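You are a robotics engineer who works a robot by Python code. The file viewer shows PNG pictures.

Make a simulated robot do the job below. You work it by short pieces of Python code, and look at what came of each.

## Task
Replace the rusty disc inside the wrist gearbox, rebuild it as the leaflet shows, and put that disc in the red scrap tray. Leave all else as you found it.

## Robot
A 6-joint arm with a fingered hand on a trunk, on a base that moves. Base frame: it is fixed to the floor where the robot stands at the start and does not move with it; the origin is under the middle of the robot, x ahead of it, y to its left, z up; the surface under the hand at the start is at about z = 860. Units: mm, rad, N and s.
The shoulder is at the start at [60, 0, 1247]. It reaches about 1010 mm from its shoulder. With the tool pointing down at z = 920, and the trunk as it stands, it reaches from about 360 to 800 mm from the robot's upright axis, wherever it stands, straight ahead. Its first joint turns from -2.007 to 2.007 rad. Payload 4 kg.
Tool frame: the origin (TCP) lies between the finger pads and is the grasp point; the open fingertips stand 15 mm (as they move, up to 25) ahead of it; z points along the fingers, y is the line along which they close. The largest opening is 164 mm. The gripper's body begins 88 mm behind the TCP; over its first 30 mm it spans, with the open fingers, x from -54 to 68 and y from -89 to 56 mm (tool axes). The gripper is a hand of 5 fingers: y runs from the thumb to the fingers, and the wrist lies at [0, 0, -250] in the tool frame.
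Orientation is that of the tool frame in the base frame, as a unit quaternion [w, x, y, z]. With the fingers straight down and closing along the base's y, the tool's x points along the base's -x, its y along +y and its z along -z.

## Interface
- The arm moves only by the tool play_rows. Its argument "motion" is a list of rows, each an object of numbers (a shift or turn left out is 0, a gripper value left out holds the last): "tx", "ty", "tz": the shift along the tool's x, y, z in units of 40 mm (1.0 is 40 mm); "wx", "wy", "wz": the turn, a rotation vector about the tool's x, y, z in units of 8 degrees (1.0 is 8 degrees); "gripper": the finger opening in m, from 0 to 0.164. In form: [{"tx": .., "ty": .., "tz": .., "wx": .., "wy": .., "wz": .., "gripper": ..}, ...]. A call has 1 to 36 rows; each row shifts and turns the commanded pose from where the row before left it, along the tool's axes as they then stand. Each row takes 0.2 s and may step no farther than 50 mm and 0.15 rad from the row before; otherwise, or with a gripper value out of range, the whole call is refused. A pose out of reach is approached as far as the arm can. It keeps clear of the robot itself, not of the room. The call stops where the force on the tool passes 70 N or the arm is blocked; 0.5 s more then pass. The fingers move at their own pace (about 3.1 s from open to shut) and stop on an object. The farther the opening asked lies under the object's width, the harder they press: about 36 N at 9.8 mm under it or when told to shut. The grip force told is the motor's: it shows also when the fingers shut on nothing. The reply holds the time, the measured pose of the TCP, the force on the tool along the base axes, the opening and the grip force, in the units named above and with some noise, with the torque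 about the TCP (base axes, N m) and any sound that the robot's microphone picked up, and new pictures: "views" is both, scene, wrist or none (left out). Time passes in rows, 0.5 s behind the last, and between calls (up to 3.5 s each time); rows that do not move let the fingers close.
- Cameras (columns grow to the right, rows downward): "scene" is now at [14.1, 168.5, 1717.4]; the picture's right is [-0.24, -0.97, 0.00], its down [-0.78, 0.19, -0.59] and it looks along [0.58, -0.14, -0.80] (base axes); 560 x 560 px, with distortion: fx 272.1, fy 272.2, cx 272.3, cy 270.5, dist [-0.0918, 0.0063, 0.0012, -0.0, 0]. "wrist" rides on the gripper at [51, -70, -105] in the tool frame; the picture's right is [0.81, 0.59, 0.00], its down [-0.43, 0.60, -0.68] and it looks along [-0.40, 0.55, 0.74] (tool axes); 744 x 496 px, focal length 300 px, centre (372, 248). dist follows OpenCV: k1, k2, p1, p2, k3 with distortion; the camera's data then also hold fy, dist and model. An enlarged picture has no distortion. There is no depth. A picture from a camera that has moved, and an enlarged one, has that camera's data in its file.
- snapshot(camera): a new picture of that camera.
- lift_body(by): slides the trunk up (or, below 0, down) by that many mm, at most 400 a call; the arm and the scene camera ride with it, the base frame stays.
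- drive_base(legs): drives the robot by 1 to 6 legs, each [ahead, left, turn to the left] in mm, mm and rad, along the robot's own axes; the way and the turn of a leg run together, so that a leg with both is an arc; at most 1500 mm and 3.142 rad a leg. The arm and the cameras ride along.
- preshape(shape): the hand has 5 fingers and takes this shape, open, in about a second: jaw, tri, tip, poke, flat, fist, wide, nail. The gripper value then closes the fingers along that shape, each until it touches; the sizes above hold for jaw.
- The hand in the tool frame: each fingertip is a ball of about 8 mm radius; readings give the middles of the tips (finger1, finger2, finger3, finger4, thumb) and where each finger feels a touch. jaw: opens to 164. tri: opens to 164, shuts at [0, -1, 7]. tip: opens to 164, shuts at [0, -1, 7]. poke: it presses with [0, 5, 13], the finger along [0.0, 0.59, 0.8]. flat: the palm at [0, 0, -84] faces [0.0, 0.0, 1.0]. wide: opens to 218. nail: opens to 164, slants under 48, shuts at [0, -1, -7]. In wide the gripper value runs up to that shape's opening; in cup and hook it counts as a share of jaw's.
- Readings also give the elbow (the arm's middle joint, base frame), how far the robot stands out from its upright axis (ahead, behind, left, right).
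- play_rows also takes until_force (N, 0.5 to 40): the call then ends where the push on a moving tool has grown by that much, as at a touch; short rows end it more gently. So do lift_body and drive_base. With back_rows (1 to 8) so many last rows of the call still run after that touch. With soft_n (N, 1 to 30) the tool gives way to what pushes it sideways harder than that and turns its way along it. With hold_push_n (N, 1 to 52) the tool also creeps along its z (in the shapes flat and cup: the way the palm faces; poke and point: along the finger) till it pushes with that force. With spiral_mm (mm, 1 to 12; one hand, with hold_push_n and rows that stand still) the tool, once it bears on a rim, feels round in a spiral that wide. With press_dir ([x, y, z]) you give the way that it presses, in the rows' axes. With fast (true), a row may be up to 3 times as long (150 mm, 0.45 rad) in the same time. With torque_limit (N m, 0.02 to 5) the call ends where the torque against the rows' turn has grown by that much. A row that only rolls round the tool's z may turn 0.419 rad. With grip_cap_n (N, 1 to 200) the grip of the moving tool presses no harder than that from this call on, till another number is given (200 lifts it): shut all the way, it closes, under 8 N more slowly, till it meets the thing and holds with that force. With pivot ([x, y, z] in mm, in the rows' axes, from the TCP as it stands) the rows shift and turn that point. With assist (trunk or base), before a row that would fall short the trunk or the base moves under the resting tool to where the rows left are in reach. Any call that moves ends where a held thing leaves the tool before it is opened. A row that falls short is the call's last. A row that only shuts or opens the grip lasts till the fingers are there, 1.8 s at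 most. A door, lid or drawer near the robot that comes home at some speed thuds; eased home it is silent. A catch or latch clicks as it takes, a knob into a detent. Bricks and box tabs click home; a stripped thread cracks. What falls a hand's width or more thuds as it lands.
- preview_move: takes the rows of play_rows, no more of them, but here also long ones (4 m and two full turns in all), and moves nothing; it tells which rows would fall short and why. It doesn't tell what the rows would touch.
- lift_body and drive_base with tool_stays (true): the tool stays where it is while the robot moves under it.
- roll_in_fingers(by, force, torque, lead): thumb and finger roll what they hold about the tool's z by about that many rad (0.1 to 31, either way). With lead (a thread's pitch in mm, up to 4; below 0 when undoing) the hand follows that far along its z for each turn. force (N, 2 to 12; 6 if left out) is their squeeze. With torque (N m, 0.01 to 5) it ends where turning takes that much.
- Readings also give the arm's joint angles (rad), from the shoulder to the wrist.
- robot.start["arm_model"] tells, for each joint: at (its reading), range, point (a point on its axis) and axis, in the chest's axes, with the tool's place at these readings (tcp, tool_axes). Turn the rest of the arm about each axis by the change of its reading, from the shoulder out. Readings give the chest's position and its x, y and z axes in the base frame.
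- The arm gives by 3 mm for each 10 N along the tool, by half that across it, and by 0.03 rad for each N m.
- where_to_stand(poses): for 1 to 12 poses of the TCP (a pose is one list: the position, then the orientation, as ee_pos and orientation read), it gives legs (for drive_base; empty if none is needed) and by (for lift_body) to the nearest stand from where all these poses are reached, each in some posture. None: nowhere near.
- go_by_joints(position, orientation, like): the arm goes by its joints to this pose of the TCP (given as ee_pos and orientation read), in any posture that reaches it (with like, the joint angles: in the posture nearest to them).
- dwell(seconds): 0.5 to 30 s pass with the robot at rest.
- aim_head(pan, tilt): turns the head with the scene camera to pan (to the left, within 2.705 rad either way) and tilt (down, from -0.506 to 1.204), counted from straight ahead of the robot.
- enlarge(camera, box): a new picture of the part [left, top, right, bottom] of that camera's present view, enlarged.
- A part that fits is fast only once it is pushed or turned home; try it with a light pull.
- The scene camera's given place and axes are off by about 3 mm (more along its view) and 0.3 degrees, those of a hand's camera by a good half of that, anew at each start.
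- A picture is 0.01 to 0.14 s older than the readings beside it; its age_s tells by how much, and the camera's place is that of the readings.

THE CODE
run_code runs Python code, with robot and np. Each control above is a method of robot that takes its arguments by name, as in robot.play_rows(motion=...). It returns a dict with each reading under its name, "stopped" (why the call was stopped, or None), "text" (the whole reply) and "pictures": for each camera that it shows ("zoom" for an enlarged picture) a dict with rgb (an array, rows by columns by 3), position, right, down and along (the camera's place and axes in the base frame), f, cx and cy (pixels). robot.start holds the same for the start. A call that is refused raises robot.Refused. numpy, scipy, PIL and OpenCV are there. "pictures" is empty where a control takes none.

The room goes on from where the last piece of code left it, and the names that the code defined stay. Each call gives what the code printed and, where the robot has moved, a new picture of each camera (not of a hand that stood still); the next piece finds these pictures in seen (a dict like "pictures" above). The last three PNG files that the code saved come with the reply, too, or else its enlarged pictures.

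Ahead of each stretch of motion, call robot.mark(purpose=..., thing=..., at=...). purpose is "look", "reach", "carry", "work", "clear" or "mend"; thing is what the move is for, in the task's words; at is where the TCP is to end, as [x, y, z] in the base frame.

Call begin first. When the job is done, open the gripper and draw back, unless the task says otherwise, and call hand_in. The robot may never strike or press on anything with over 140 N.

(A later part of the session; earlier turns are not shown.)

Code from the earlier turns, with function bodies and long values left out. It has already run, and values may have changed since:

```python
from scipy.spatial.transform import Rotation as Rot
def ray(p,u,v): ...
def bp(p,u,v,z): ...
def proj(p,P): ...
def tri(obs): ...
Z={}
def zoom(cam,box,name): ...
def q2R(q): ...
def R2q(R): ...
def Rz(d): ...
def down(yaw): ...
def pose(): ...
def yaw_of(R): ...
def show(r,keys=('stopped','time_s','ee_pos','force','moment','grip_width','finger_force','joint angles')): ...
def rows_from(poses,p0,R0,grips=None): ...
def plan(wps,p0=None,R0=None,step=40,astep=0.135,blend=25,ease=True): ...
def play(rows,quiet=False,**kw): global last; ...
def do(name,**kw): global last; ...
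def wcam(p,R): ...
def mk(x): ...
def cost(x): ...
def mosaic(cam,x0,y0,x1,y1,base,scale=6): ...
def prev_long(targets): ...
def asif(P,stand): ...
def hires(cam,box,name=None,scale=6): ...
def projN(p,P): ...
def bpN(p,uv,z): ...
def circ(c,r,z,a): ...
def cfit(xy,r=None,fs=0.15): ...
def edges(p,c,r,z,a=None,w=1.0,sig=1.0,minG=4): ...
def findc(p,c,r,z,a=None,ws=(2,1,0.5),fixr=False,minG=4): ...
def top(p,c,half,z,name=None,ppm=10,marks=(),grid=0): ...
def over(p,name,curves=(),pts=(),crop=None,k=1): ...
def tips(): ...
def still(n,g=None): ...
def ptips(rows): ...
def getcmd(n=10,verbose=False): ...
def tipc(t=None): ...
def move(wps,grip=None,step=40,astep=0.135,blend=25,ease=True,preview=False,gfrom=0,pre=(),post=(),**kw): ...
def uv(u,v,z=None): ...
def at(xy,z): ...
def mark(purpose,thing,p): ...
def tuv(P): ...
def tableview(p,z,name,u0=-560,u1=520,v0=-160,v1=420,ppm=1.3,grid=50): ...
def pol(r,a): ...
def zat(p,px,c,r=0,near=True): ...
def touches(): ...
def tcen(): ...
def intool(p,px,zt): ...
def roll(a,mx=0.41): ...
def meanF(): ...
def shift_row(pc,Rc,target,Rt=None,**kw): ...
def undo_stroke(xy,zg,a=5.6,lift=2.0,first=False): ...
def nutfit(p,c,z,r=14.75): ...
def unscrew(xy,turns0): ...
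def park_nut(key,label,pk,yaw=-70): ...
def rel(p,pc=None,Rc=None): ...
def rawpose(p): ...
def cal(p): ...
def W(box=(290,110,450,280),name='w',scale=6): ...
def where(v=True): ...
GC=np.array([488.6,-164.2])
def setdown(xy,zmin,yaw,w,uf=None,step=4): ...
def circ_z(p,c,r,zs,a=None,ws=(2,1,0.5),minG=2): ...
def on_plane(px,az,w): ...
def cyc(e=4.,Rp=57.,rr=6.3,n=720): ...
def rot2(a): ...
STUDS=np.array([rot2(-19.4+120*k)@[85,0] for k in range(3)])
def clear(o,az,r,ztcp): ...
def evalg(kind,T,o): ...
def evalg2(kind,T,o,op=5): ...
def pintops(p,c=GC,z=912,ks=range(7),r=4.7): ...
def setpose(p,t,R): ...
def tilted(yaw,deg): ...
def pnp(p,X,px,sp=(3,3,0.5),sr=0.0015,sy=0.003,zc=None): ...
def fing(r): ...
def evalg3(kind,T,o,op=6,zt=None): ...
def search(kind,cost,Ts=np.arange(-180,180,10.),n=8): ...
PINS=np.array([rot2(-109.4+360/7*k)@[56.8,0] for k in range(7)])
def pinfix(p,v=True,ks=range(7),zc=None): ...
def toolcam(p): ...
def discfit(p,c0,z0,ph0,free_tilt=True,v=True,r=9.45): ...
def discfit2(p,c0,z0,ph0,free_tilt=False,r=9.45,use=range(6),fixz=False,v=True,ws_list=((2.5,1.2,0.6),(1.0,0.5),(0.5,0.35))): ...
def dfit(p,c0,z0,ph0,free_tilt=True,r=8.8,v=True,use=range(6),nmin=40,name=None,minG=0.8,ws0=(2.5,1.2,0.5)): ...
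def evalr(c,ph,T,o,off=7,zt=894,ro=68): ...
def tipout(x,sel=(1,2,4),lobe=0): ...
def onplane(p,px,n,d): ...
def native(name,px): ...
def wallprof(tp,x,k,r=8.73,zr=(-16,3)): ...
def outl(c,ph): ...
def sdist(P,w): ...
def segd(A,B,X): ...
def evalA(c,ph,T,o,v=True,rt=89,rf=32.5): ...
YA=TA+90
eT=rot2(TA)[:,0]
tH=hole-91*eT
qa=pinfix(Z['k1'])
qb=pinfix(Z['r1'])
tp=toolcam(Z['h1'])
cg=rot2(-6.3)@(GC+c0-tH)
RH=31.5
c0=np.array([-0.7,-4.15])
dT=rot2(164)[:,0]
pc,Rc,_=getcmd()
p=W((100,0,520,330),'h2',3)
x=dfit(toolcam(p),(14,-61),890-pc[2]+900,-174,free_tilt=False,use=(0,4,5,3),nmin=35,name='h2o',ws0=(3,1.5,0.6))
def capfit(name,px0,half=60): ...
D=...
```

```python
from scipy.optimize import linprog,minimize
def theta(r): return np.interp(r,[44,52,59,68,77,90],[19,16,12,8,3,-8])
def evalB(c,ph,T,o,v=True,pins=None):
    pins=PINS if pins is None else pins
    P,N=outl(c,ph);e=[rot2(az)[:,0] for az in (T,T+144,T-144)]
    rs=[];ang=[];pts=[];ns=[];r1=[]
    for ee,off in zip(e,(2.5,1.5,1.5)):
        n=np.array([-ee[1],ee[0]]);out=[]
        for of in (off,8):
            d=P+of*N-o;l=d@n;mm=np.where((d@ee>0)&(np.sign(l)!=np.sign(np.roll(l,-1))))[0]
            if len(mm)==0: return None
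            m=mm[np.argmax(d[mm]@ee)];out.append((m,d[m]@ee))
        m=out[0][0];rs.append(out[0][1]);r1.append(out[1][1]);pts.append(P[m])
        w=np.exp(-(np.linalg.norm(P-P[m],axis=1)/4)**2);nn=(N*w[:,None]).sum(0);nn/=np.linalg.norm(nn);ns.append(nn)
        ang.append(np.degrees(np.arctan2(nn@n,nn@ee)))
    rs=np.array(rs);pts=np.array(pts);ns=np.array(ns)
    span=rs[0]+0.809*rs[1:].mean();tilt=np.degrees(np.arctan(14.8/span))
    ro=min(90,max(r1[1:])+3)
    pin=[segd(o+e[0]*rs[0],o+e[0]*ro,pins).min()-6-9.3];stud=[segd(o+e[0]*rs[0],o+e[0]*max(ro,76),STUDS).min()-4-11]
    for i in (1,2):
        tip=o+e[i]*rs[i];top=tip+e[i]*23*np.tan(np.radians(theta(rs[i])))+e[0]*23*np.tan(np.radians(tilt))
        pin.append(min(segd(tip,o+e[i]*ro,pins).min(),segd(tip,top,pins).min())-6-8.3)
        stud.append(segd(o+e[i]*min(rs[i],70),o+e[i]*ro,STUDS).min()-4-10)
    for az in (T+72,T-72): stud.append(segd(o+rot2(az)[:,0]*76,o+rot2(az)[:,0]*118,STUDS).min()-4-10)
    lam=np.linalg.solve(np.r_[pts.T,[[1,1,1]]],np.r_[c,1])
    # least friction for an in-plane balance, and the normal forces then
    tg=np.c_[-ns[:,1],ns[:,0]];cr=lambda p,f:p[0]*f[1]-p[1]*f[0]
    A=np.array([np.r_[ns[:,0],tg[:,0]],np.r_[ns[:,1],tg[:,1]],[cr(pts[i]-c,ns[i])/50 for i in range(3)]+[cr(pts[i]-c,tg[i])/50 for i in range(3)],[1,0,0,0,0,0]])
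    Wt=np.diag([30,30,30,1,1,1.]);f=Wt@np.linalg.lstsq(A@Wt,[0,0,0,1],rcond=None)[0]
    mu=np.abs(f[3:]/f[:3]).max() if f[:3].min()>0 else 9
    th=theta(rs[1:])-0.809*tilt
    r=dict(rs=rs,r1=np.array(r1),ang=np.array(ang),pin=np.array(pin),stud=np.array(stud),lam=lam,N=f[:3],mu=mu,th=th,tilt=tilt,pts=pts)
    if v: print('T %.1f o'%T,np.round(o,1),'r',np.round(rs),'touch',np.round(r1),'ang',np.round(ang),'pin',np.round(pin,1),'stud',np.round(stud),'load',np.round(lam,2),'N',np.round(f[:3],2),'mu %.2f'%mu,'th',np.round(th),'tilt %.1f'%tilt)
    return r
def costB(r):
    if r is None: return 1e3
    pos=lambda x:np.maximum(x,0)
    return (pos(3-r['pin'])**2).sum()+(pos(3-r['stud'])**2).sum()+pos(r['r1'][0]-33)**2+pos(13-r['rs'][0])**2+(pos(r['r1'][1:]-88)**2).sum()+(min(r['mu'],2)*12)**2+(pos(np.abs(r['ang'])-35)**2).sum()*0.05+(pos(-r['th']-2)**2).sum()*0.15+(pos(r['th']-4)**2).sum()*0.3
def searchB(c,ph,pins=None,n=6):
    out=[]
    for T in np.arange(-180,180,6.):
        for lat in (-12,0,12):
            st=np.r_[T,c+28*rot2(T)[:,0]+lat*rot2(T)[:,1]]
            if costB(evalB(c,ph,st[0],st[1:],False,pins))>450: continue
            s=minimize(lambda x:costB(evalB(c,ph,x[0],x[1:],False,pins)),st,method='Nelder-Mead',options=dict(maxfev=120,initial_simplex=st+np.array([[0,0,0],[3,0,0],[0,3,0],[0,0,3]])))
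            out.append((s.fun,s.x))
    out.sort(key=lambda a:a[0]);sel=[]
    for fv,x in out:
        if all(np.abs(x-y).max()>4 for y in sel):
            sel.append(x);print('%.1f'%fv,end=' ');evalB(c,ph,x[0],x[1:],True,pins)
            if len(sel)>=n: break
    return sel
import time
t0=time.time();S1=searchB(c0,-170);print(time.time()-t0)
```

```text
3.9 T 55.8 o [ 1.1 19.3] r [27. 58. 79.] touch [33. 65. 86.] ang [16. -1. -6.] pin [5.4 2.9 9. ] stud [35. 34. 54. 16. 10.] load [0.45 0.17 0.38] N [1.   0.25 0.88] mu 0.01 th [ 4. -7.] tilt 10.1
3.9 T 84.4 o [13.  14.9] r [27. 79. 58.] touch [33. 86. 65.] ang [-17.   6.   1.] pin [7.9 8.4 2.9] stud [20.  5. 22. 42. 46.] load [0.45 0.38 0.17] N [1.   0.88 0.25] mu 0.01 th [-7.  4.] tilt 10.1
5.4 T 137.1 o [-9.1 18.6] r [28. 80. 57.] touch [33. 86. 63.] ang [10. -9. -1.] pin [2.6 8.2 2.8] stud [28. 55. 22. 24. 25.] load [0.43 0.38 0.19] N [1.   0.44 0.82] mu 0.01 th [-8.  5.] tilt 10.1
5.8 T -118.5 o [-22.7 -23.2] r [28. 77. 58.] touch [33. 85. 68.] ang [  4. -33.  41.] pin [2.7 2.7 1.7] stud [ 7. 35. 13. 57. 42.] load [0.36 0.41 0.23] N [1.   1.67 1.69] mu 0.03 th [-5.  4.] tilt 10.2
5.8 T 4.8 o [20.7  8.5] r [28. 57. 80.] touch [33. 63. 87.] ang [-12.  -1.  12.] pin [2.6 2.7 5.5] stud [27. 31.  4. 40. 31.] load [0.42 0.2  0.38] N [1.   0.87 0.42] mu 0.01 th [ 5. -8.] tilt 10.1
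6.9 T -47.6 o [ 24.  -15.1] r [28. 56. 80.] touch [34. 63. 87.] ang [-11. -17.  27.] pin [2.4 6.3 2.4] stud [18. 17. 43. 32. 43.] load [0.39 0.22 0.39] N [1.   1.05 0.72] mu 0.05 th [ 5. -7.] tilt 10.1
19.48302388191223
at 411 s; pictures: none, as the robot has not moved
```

```python
pc,Rc,_=getcmd()
Rw=rot2(YA)
a1=pc+np.r_[Rw@[3.2,2.6],0.8];a2=a1+[0,0,-5.5]
move([(a1,down(YA)),(a2,down(YA))],step=2.5,blend=0,until_force=7)
pc,Rc,_=getcmd();print(pc-a2)
move([(pc+np.r_[6.0*dT,0],down(YA))],step=2,until_force=8,post=still(1))
p=W((100,0,520,330),'h3',3)
x=dfit(toolcam(p),(17,-66),890-pc[2]+900,-174,free_tilt=False,use=(0,4,5),nmin=35,name='h3o',ws0=(3.5,1.5,0.6))
print(x[3]+yaw_of(p['true'][1]))
```

```text
{'stopped': None, 'time_s': 412.0, 'ee_pos': [467.3, -103.6, 900.1], 'force': [0.6, -0.8, 0.9], 'moment': [-0.11, 0.01, 0.02], 'grip_width': 163.7, 'finger_force': 0.2, 'joint angles': [-0.098, 0.506, 0.0, 2.416, -0.007, 0.216, -1.909]} yaw 6.4 zaxis [   0.2   -0.4 -100. ]
   > touch: [-, -, -, -, [0.7, -85.2, 9.4]]
   > joints allow a turn about the tool's z of: [4.887, -1.047]
   > stops so far: 2, the hardest at 105 N
[-0.18 -0.02 -0.09]
{'stopped': None, 'time_s': 413.4, 'ee_pos': [463.4, -101.0, 901.4], 'force': [2.4, 1.5, 3.1], 'moment': [-0.25, -0.01, 0.21], 'grip_width': 162.9, 'finger_force': 0.0, 'joint angles': [-0.103, 0.496, 0.0, 2.435, -0.035, 0.204, -1.883]} yaw 6.8 zaxis [   0.5   -1.2 -100. ]
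   > touch: [-, -, -, -, [-0.1, -88.1, 10.8]]
   > joints allow a turn about the tool's z of: [4.887, -1.047]
   > stops so far: 2, the hardest at 105 N
disc [  16.05  -67.95  888.64 -171.97    0.     -0.      8.68] n [(0, 72), (4, 69), (5, 71)] med 0.035
-165.18723092455625
at 413 s; pictures: scene, wrist, h3.png, h3o.png
```

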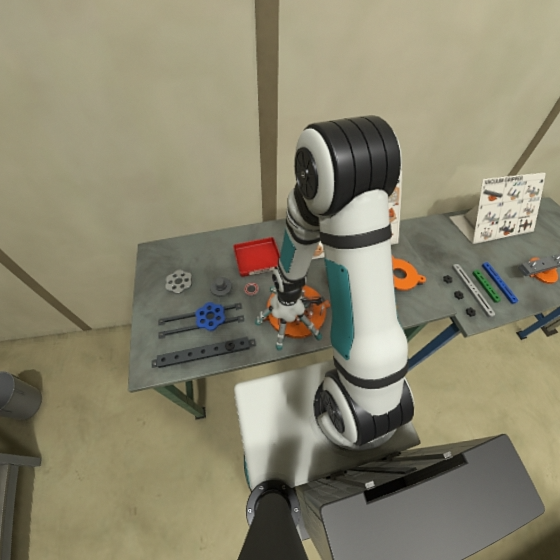

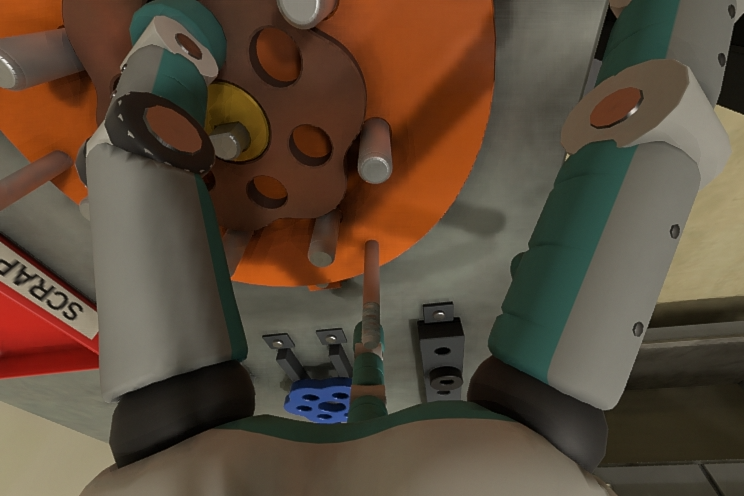

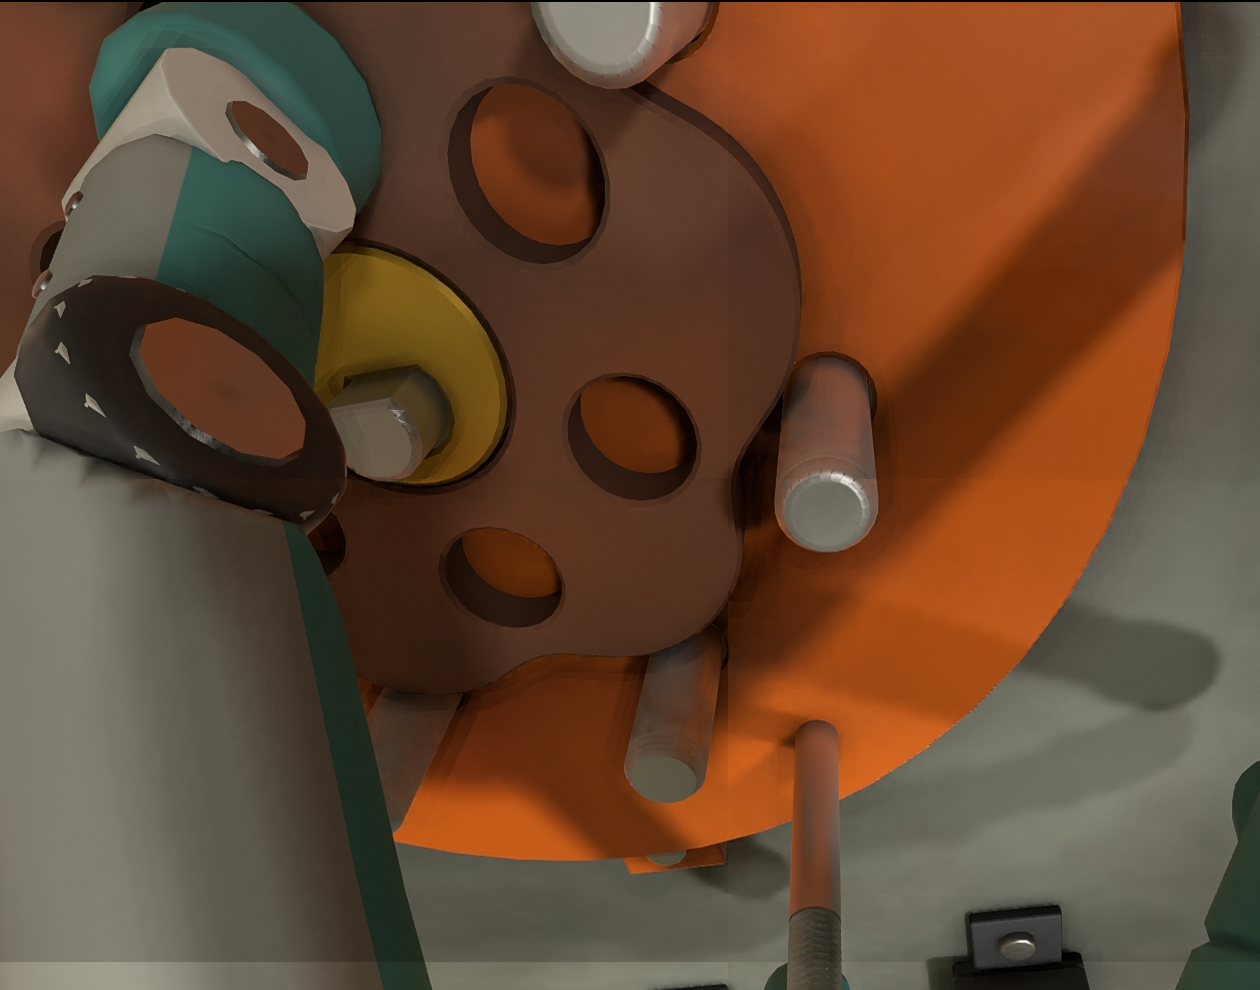

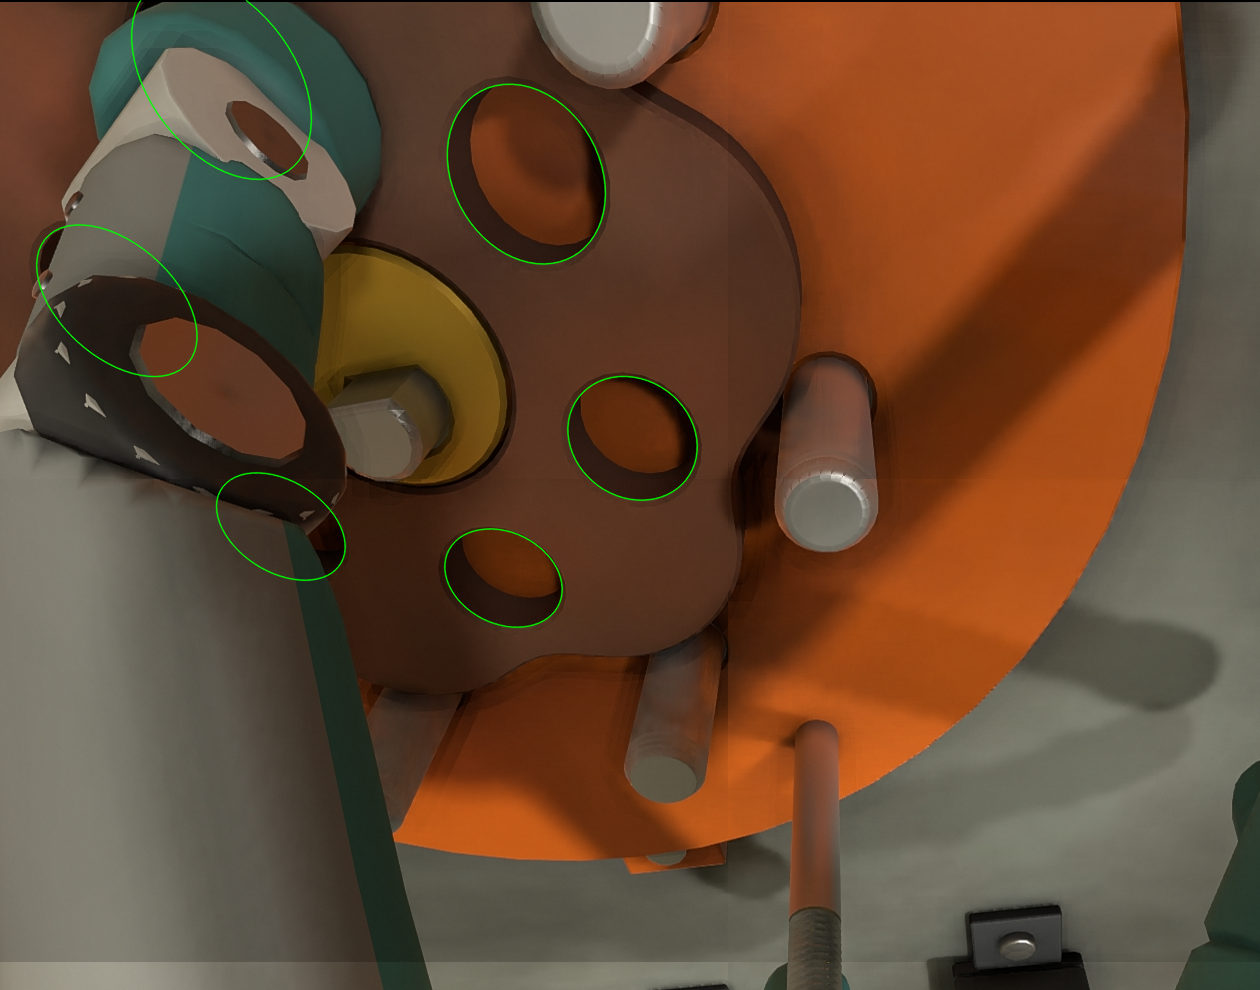

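```python
do('dwell',seconds=1.0)
pl=PINS.copy();pl[1]=pl[1]+np.array([2.0,-1.0])
S2=searchB(c0,-165.1,pl)
for T in (-84,-82,-80):
    ax=rot2(T+180)[:,0];n=rot2(T+180)[:,1];evalA(c0,-165.1,T,PINS[4]-29.5*ax+0.8*n)
```

```text
{'stopped': None, 'time_s': 414.4, 'ee_pos': [463.0, -101.5, 900.9], 'force': [1.5, 0.3, 1.8], 'moment': [-0.24, -0.02, 0.15], 'grip_width': 163.9, 'finger_force': 0.0, 'joint angles': [-0.101, 0.497, 0.0, 2.433, -0.026, 0.206, -1.894]} yaw 6.8 zaxis [   0.2   -0.6 -100. ]
   > mean force: [1.93, 0.67, 3.47]
   > touch: [-, -, -, -, [1.7, -90.8, 10.5]]
   > stops so far: 2, the hardest at 105 N
2.5 T -100.6 o [  3.1 -30.8] r [28. 58. 77.] touch [33. 68. 84.] ang [-13. -34.  35.] pin [2.2 3.  3.4] stud [47. 37. 26. 26.  3.] load [0.37 0.24 0.39] N [1.   1.55 1.3 ] mu 0.00 th [ 4. -5.] tilt 10.2
3.8 T 87.9 o [11.5 15.5] r [28. 79. 58.] touch [33. 85. 64.] ang [-10.   4.  -1.] pin [4.  5.3 4.6] stud [15.  7. 19. 47. 51.] load [0.45 0.38 0.17] N [1.   0.77 0.41] mu 0.01 th [-7.  5.] tilt 10.1
3.9 T 29.3 o [22.7 -4.5] r [28. 79. 58.] touch [34. 86. 65.] ang [-17.   6.   1.] pin [2.9 9.2 3. ] stud [34. 47. 44.  6. 14.] load [0.45 0.38 0.17] N [1.   0.88 0.25] mu 0.01 th [-7.  4.] tilt 10.1
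4.6 T 4.1 o [18.8  8.8] r [28. 57. 79.] touch [33. 63. 86.] ang [ 0.  1. -1.] pin [2.6 2.8 8.1] stud [26. 31.  3. 39. 33.] load [0.45 0.17 0.38] N [1.   0.6  0.61] mu 0.00 th [ 5. -7.] tilt 10.1
4.6 T 107.5 o [-14.6  21. ] r [28. 71. 80.] touch [34. 78. 87.] ang [ 17. -17.  -1.] pin [3.3 5.3 4. ] stud [ 3.  9.  9. 67. 52.] load [0.38 0.27 0.36] N [1.   0.31 0.94] mu 0.02 th [-1. -7.] tilt 9.4
5.1 T 136.2 o [-11.1  19.8] r [27. 80. 57.] touch [33. 87. 64.] ang [ 14. -23.   8.] pin [2.7 4.9 2.6] stud [28. 52. 22. 27. 24.] load [0.4  0.38 0.22] N [1.   0.51 0.98] mu 0.01 th [-8.  5.] tilt 10.1
T -84.0 o [-4. 27.] gap [ 4.8 12.9  7. ] r [85.  19.5 25.5] ang [-14.  -5.  -9.] pin [8.3 2.4 3.8] stud [55. 23. 14.] load [0.48 0.3  0.22]
T -82.0 o [-2.9 27.1] gap [ 4.3 13.5  6.3] r [85.7 18.9 26.1] ang [ -5.  -7. -11.] pin [7.4 2.4 3.9] stud [59. 23. 15.] load [0.48 0.22 0.3 ]
T -80.0 o [-1.9 27.3] gap [ 4.3 14.   5.6] r [85.7 18.3 26.7] ang [  3.  -9. -13.] pin [3.6 2.4 4. ] stud [58. 22. 16.] load [0.48 0.15 0.37]
at 414 s; pictures: scene, wrist
```

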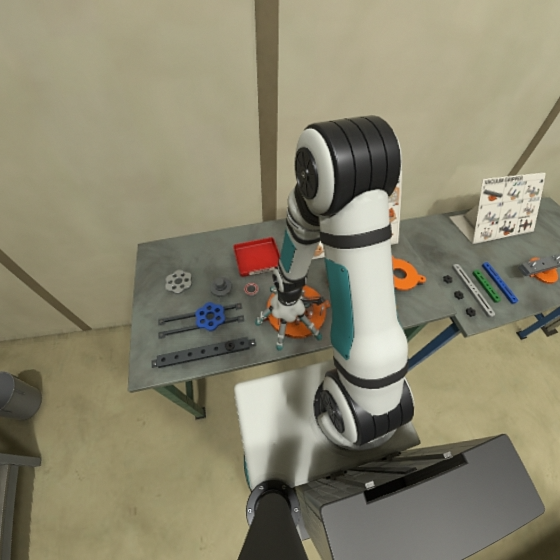

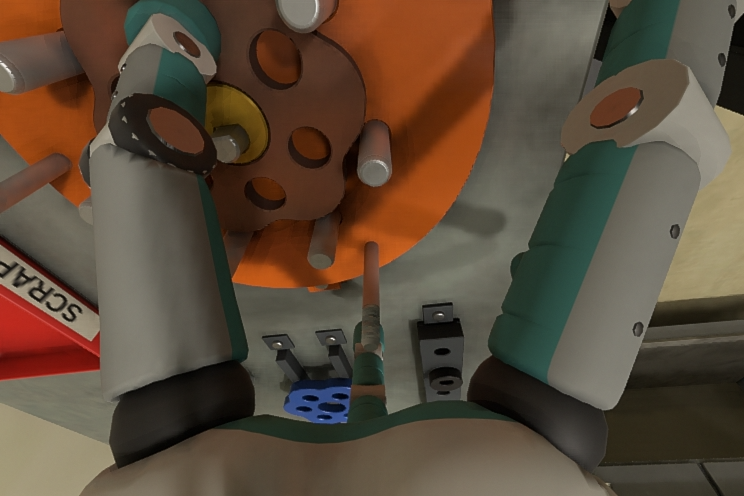

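```python
pc,Rc,_=getcmd(verbose=True)
a1=pc+np.r_[Rw@[5.0,-4.0],0];a2=at(a1[:2],896.8)
move([(a1,down(YA)),(a2,down(YA))],step=2.5,blend=0,until_force=8)
p=W((100,0,520,330),'h4',3)
x=dfit(toolcam(p),(12,-63.5),892,-171.5,free_tilt=False,use=(0,4,5),nmin=35,ws0=(3.5,1.5,0.6))
print('hole',x[:2]+RH*rot2(x[3]+60)[:,0],x[3]+yaw_of(p['true'][1]))
```

```text
cmd [ 462.31 -102.16  898.97] yaw 6.29 z [  -0.01    0.06 -100.  ] rms 0.26 10
{'stopped': None, 'time_s': 415.9, 'ee_pos': [468.0, -105.3, 896.7], 'force': [-0.7, 0.1, 0.2], 'moment': [0.01, 0.0, 0.0], 'grip_width': 163.3, 'finger_force': 0.0, 'joint angles': [-0.091, 0.517, 0.0, 2.412, 0.002, 0.211, -1.925]} yaw 6.4 zaxis [   0.2    0.2 -100. ]
   > joints allow a turn about the tool's z of: [4.887, -1.047]
   > stops so far: 2, the hardest at 105 N
disc [  12.29  -63.91  893.26 -172.4     0.     -0.      8.69] n [(0, 72), (4, 71), (5, 70)] med 0.021
hole [  0.28 -93.03] -165.90501345184694
at 416 s; pictures: scene, wrist, h4.png
```

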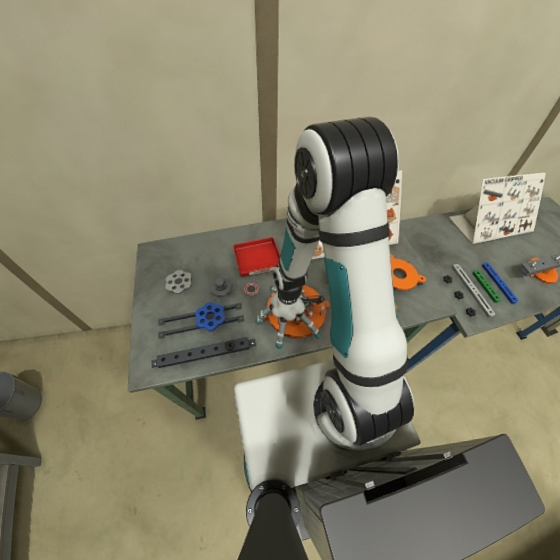

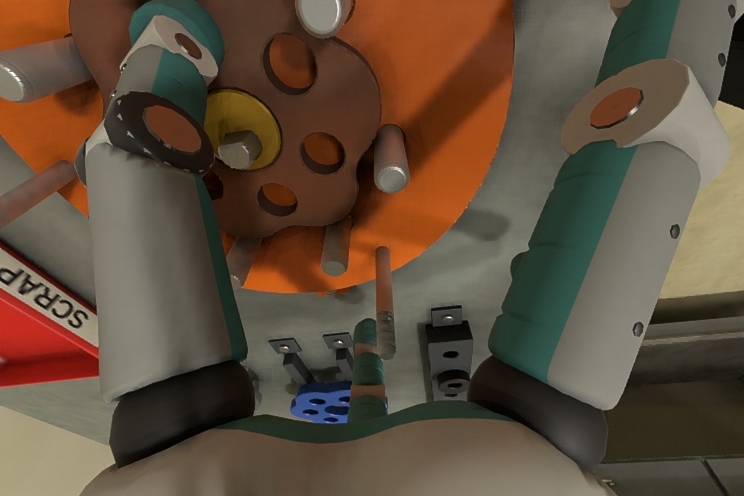

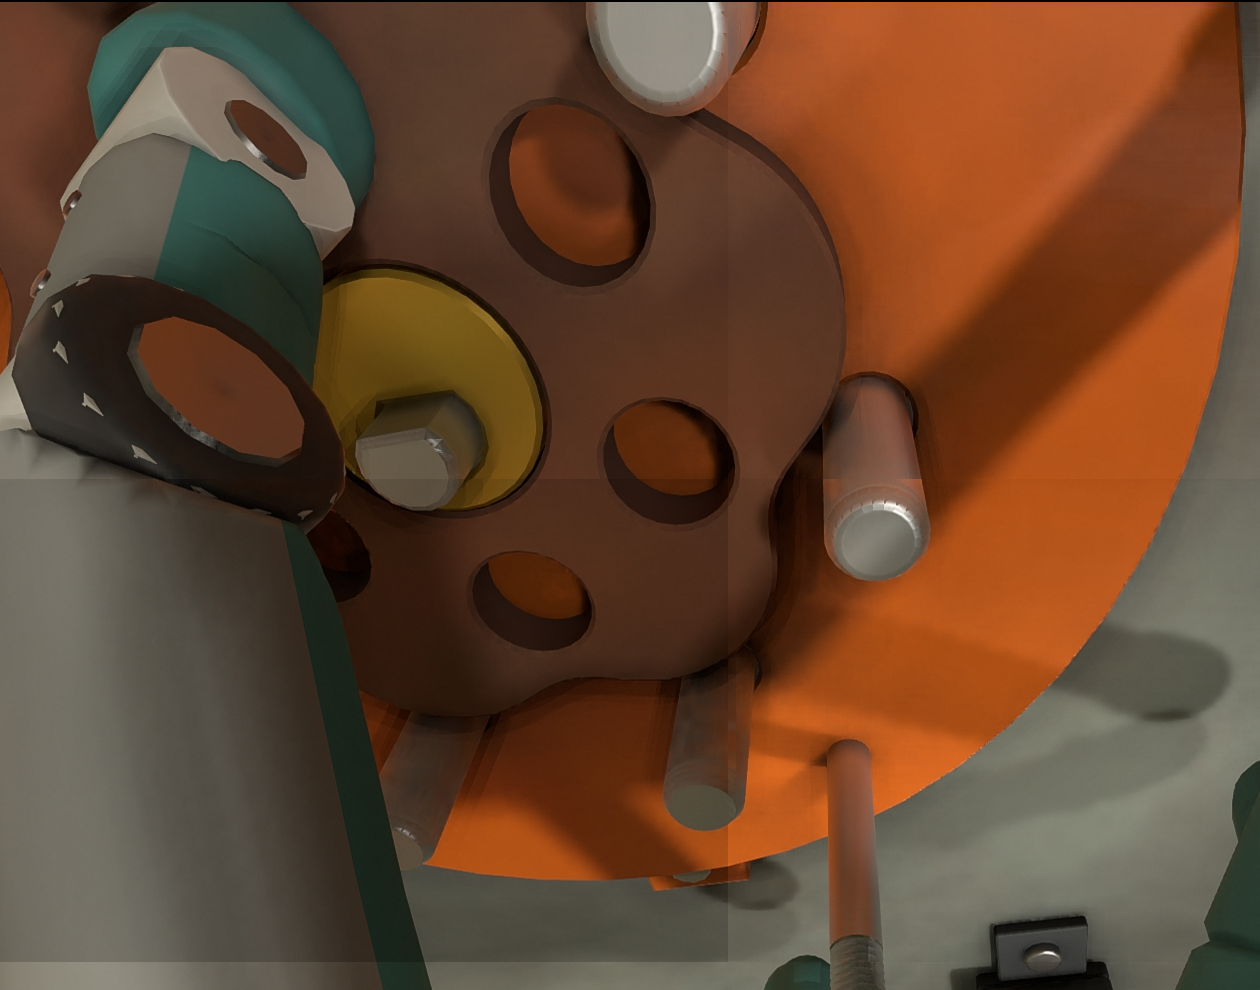

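```python
pc,Rc,_=getcmd()
d2=rot2(168)[:,0]
move([(pc+np.r_[6.5*d2,0],down(YA))],step=2,until_force=10,post=still(3))
p=W((100,0,520,330),'h5',3)
x=dfit(toolcam(p),(17.5,-66),893,-175,free_tilt=False,use=(0,4,5),nmin=35,ws0=(3.5,1.5,0.6),name='h5o')
print('hole',x[:2]+RH*rot2(x[3]+60)[:,0],x[3]+yaw_of(p['true'][1]))
```

```text
{'stopped': None, 'time_s': 417.7, 'ee_pos': [461.2, -104.5, 897.4], 'force': [2.5, -0.3, 0.8], 'moment': [-0.06, -0.04, 0.22], 'grip_width': 164.1, 'finger_force': 0.0, 'joint angles': [-0.091, 0.51, 0.0, 2.431, 0.0, 0.197, -1.93]} yaw 6.8 zaxis [   0.2   -0.2 -100. ]
   > mean force: [2.27, -0.08, 0.3]
   > touch: [-, -, -, -, [4.3, -90.9, 5.7]]
   > joints allow a turn about the tool's z of: [4.887, -1.047]
   > stops so far: 2, the hardest at 105 N
disc [  17.68  -66.17  893.5  -177.17    0.     -0.      8.7 ] n [(0, 71), (4, 71), (5, 65)] med 0.028
hole [  3.29 -94.2 ] -170.34834666864208
at 418 s; pictures: scene, wrist, h5.png, h5o.png
```

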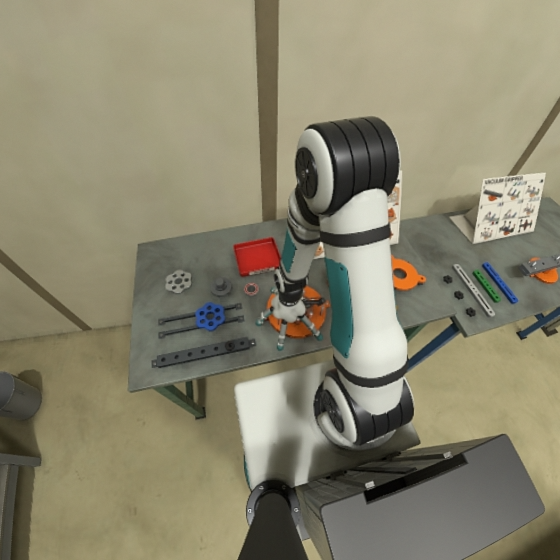

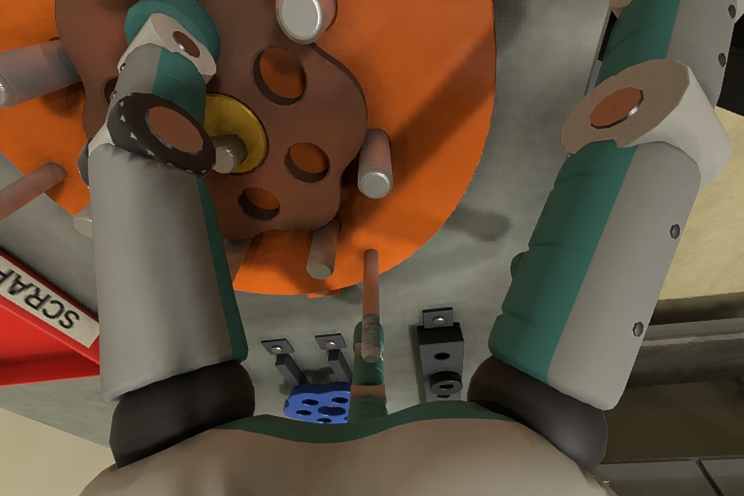

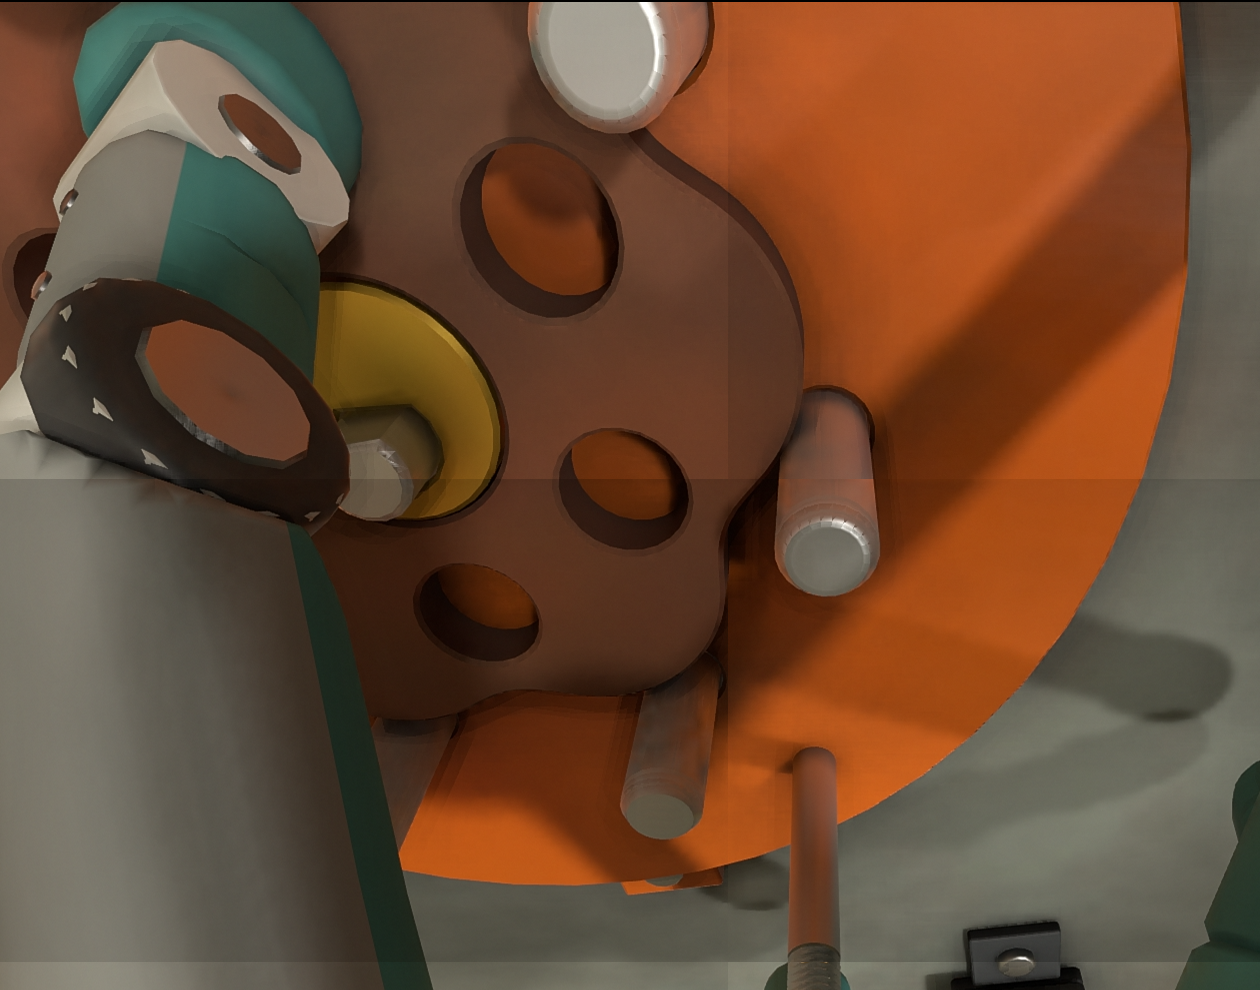

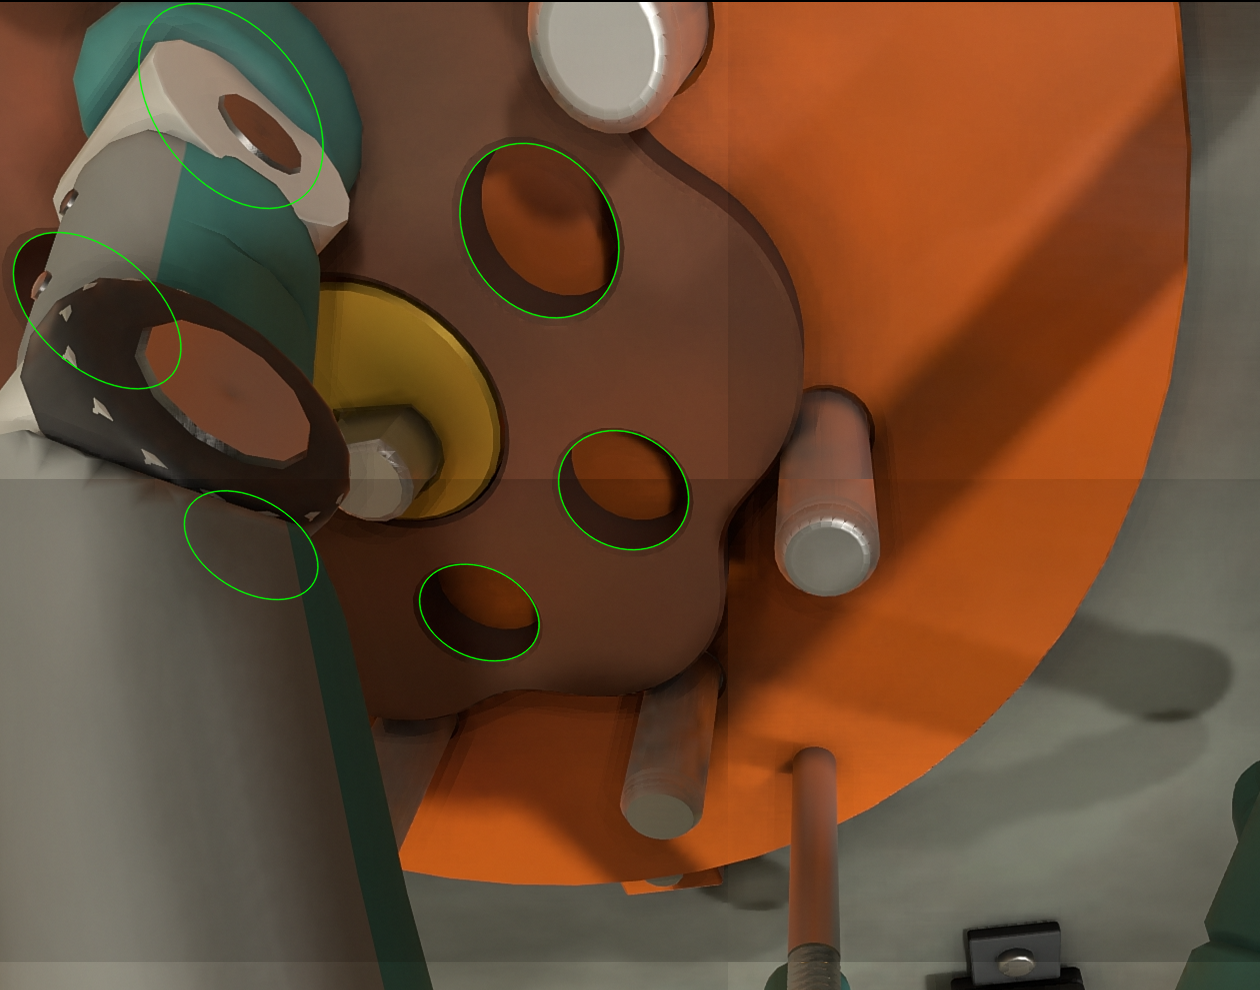

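```python
def tpose(th,yaw,beta,rt=90.):
    R=tilted(yaw,beta);return np.array(th,float)-R@np.array([0,-rt,7.]),R
def discw(x,p,t=None,R=None):
    """toolcam fit -> disc centre and normal in the base frame"""
    if t is None: t,R=p['true']
    M=R@down(0).T;c=t+M@(x[:3]-[0,0,900]);n=M@Rot.from_rotvec([x[4]/100,x[5]/100,0]).as_matrix()[:,2];return c,n
pc,Rc,_=getcmd()
th0=pc+Rc@[0,-90,7]
oA=np.array([-3.0,27.1]);thA=GC+oA+90*eT
print(th0[:2]-GC,thA-GC)
mark('reach','rusty disc',tpose(at(thA,889),YA,-1.6)[0])
wps=[tpose(th0+np.r_[-2.5*d2,0.5],YA,0),tpose(at(th0[:2]-2.5*d2,904),YA,0),tpose(at(GC+[3,-44],905),YA,-1),tpose(at(thA+5*eT,903),YA,-1.6),tpose(at(thA+5*eT,889.6),YA,-1.6)]
move(wps,preview=True,step=9,blend=3)
move(wps,step=9,blend=3,until_force=6,post=still(1))
p=W((100,0,520,330),'a1',3)
cg=rot2(-YA)@(c0-(oA+5*eT))
x=dfit(toolcam(p),cg,892,-170.3-YA,free_tilt=True,use=(0,1,3,4,5),nmin=35,ws0=(3.5,1.5,0.6),name='a1o');print('expected',cg)
```

```text
[-17.06 -29.41] [  6.88 -62.36]
10 every row is in reach
fingertips at the last pose, as now bent (base frame): [[378.0, -192.0, 909.0], [425.0, -75.0, 894.0], [531.0, -64.0, 894.0], [601.0, -166.0, 909.0], [496.0, -232.0, 889.0]]
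{'stopped': None, 'time_s': 421.2, 'ee_pos': [486.1, -142.5, 899.7], 'force': [-0.8, -0.2, 0.1], 'moment': [0.0, 0.01, 0.0], 'grip_width': 163.7, 'finger_force': 0.0, 'joint angles': [0.01, 0.543, 0.0, 2.321, 0.075, 0.291, -2.094]} yaw 6.4 zaxis [  -0.7    2.6 -100. ]
   > joints allow a turn about the tool's z of: [5.061, -0.873]
   > stops so far: 2, the hardest at 105 N
disc [  -1.76  -25.31  890.93 -176.78   -2.56   -0.85    8.68] n [(0, 65), (1, 72), (3, 71), (4, 68), (5, 68)] med 0.021
expected [ -1.14 -26.31]
at 421 s; pictures: scene, wrist, a1.png, a1o.png
```

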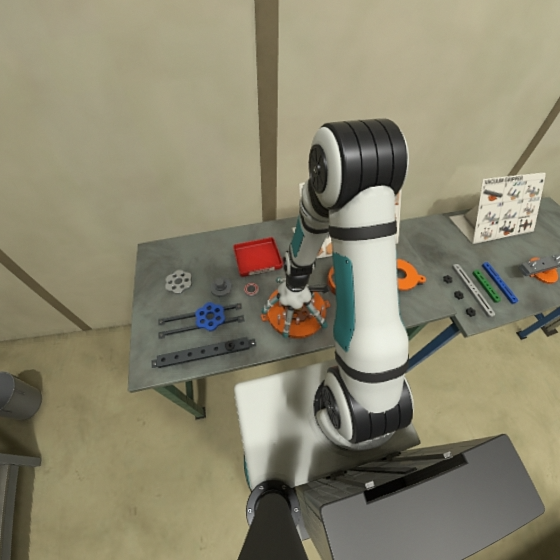

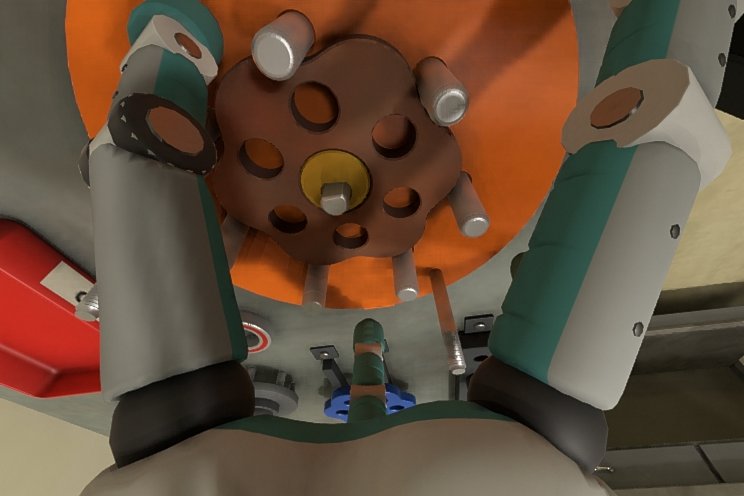

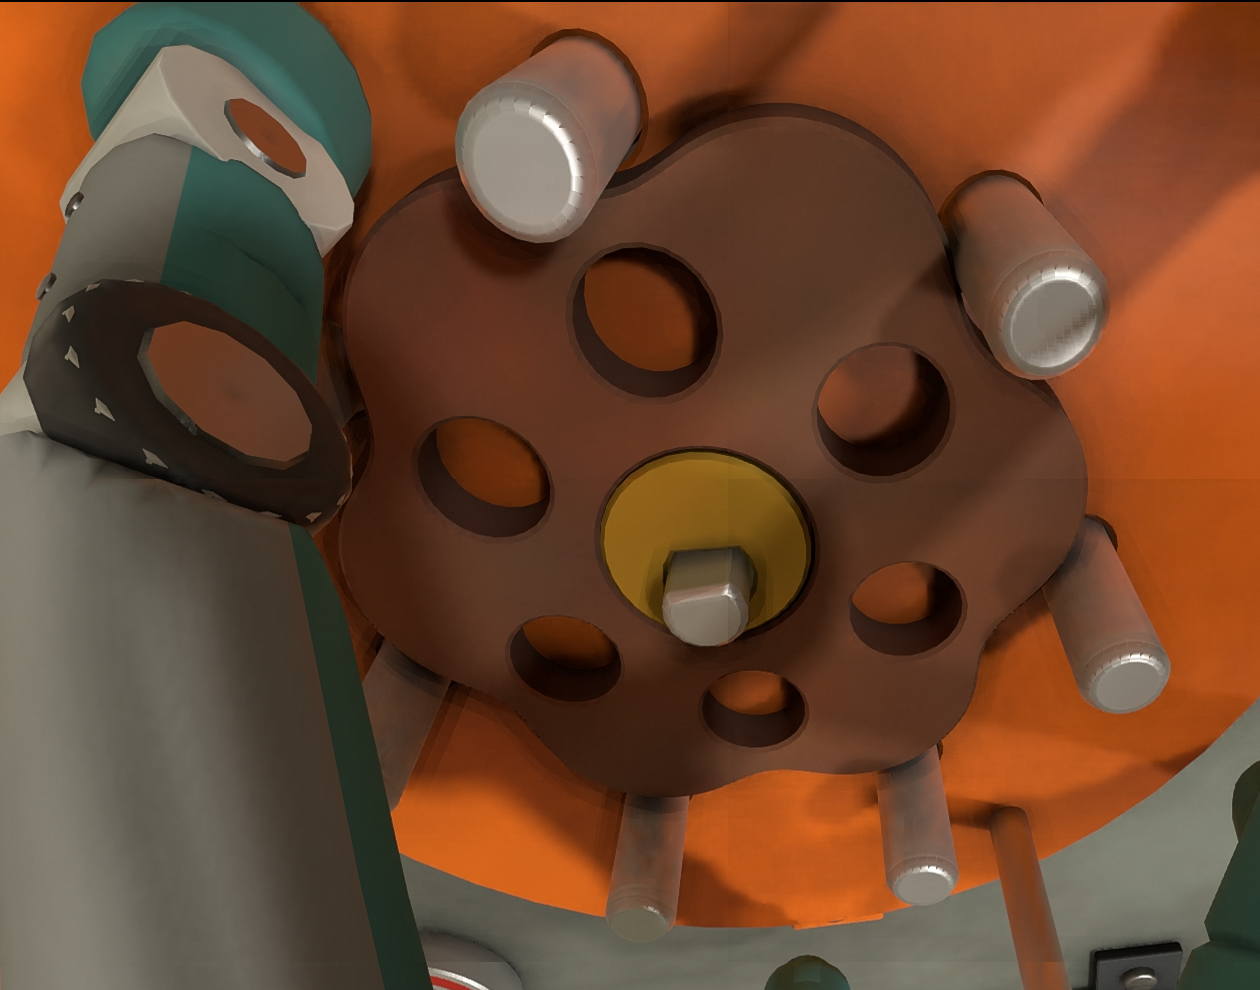

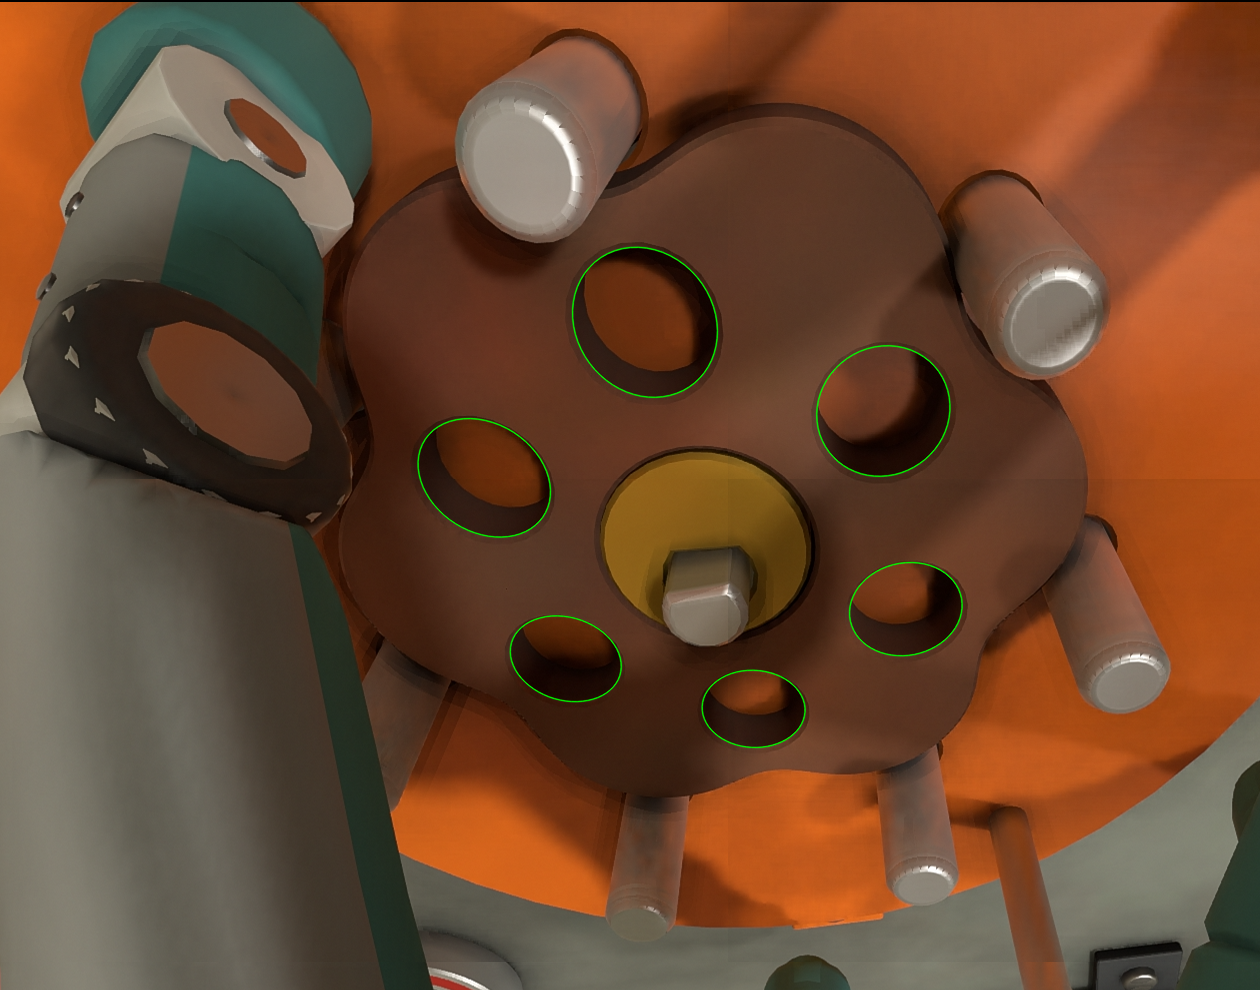

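```python
PHR=[-170.35]
def tipsdisc(x,T=None,v=True,ph=None,c=None,idle=True):
    """tips and touches in the seated disc's frame: xy rel GC, height over the base"""
    ph=PHR[0] if ph is None else ph;c=c0 if c is None else c
    Rr=Rot.from_rotvec([x[4]/100,x[5]/100,0]).as_matrix()@Rz(x[3]-ph)
    f=lambda w:Rr.T@(np.array([-w[0],w[1],900-w[2]])-x[:3])+np.r_[c,9.27]
    T=tips() if T is None else T;C=touches();P,N=outl(c,ph);out=[]
    for i in ((4,1,2,0,3) if idle else (4,1,2)):
        w=f(T[i]);out.append(w)
        s='%s (%.1f,%.1f) h %.1f gap %.1f pin %.1f r %.1f z %.1f'%(['f1','f2','f3','f4','th'][i],w[0],w[1],w[2],sdist(P,w),np.linalg.norm(PINS-w[:2],axis=1).min()-6,np.hypot(*T[i,:2]),T[i,2])
        if C[i] is not None: u=f(C[i]);s+=' | touch h %.1f gap %.1f'%(u[2],sdist(P,u))
        if v: print(s)
    o=f(np.zeros(3))
    if v: print('TCP',o)
    return f
f=tipsdisc(x)
```

```text
th (8.7,-68.3) h 10.0 gap 10.2 pin 23.4 r 90.1 z 6.7
f2 (-62.3,88.2) h 14.1 gap 60.2 pin 53.6 r 90.4 z 7.2
f3 (42.6,99.6) h 13.3 gap 62.8 pin 53.6 r 90.2 z 7.1
f1 (-109.3,-28.6) h 30.2 gap 61.5 pin 50.5 r 118.5 z -11.2
f4 (113.7,-2.6) h 27.8 gap 62.7 pin 51.4 r 117.6 z -10.7
TCP [-1.68 20.97 18.97]
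at 421 s; pictures: none, as the robot has not moved
```

```python
pc,Rc,_=getcmd()
move([(pc+[-0.6,2,-2.2],Rc),(pc+[-1.2,6.3,-2.3],Rc)],step=3,blend=0,until_force=6,post=still(1))
p=W((100,0,520,330),'a2',3)
x=dfit(toolcam(p),(-1,-31.5),893,-176.8,use=(0,1,3,4,5),nmin=35,ws0=(3.5,1.5,0.6));f=tipsdisc(x)
```

```text
{'stopped': None, 'time_s': 422.7, 'ee_pos': [485.4, -134.8, 897.2], 'force': [0.2, -2.5, 1.3], 'moment': [-0.11, -0.04, 0.03], 'grip_width': 163.8, 'finger_force': 0.1, 'joint angles': [-0.005, 0.546, 0.0, 2.33, 0.089, 0.276, -2.096]} yaw 6.3 zaxis [  -0.3    2.6 -100. ]
   > touch: [-, -, -, -, [0.1, -85.8, 5.9]]
   > joints allow a turn about the tool's z of: [5.061, -0.873]
   > stops so far: 2, the hardest at 105 N
disc [  -2.14  -31.14  893.53 -176.69   -2.58   -0.42    8.69] n [(0, 70), (1, 72), (3, 72), (4, 71), (5, 70)] med 0.023
th (7.5,-63.9) h 8.8 gap 5.6 pin 21.6 r 91.4 z 5.4 | touch h 8.4 gap 0.0
f2 (-62.5,94.1) h 11.4 gap 64.8 pin 59.4 r 90.4 z 7.2
f3 (42.5,105.4) h 11.1 gap 68.5 pin 59.4 r 90.2 z 7.1
f1 (-109.7,-22.5) h 27.2 gap 61.8 pin 50.2 r 118.5 z -11.2
f4 (113.3,3.1) h 25.8 gap 63.4 pin 51.7 r 117.6 z -10.7
TCP [-1.96 26.86 16.53]
at 423 s; pictures: scene, wrist, a2.png
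```

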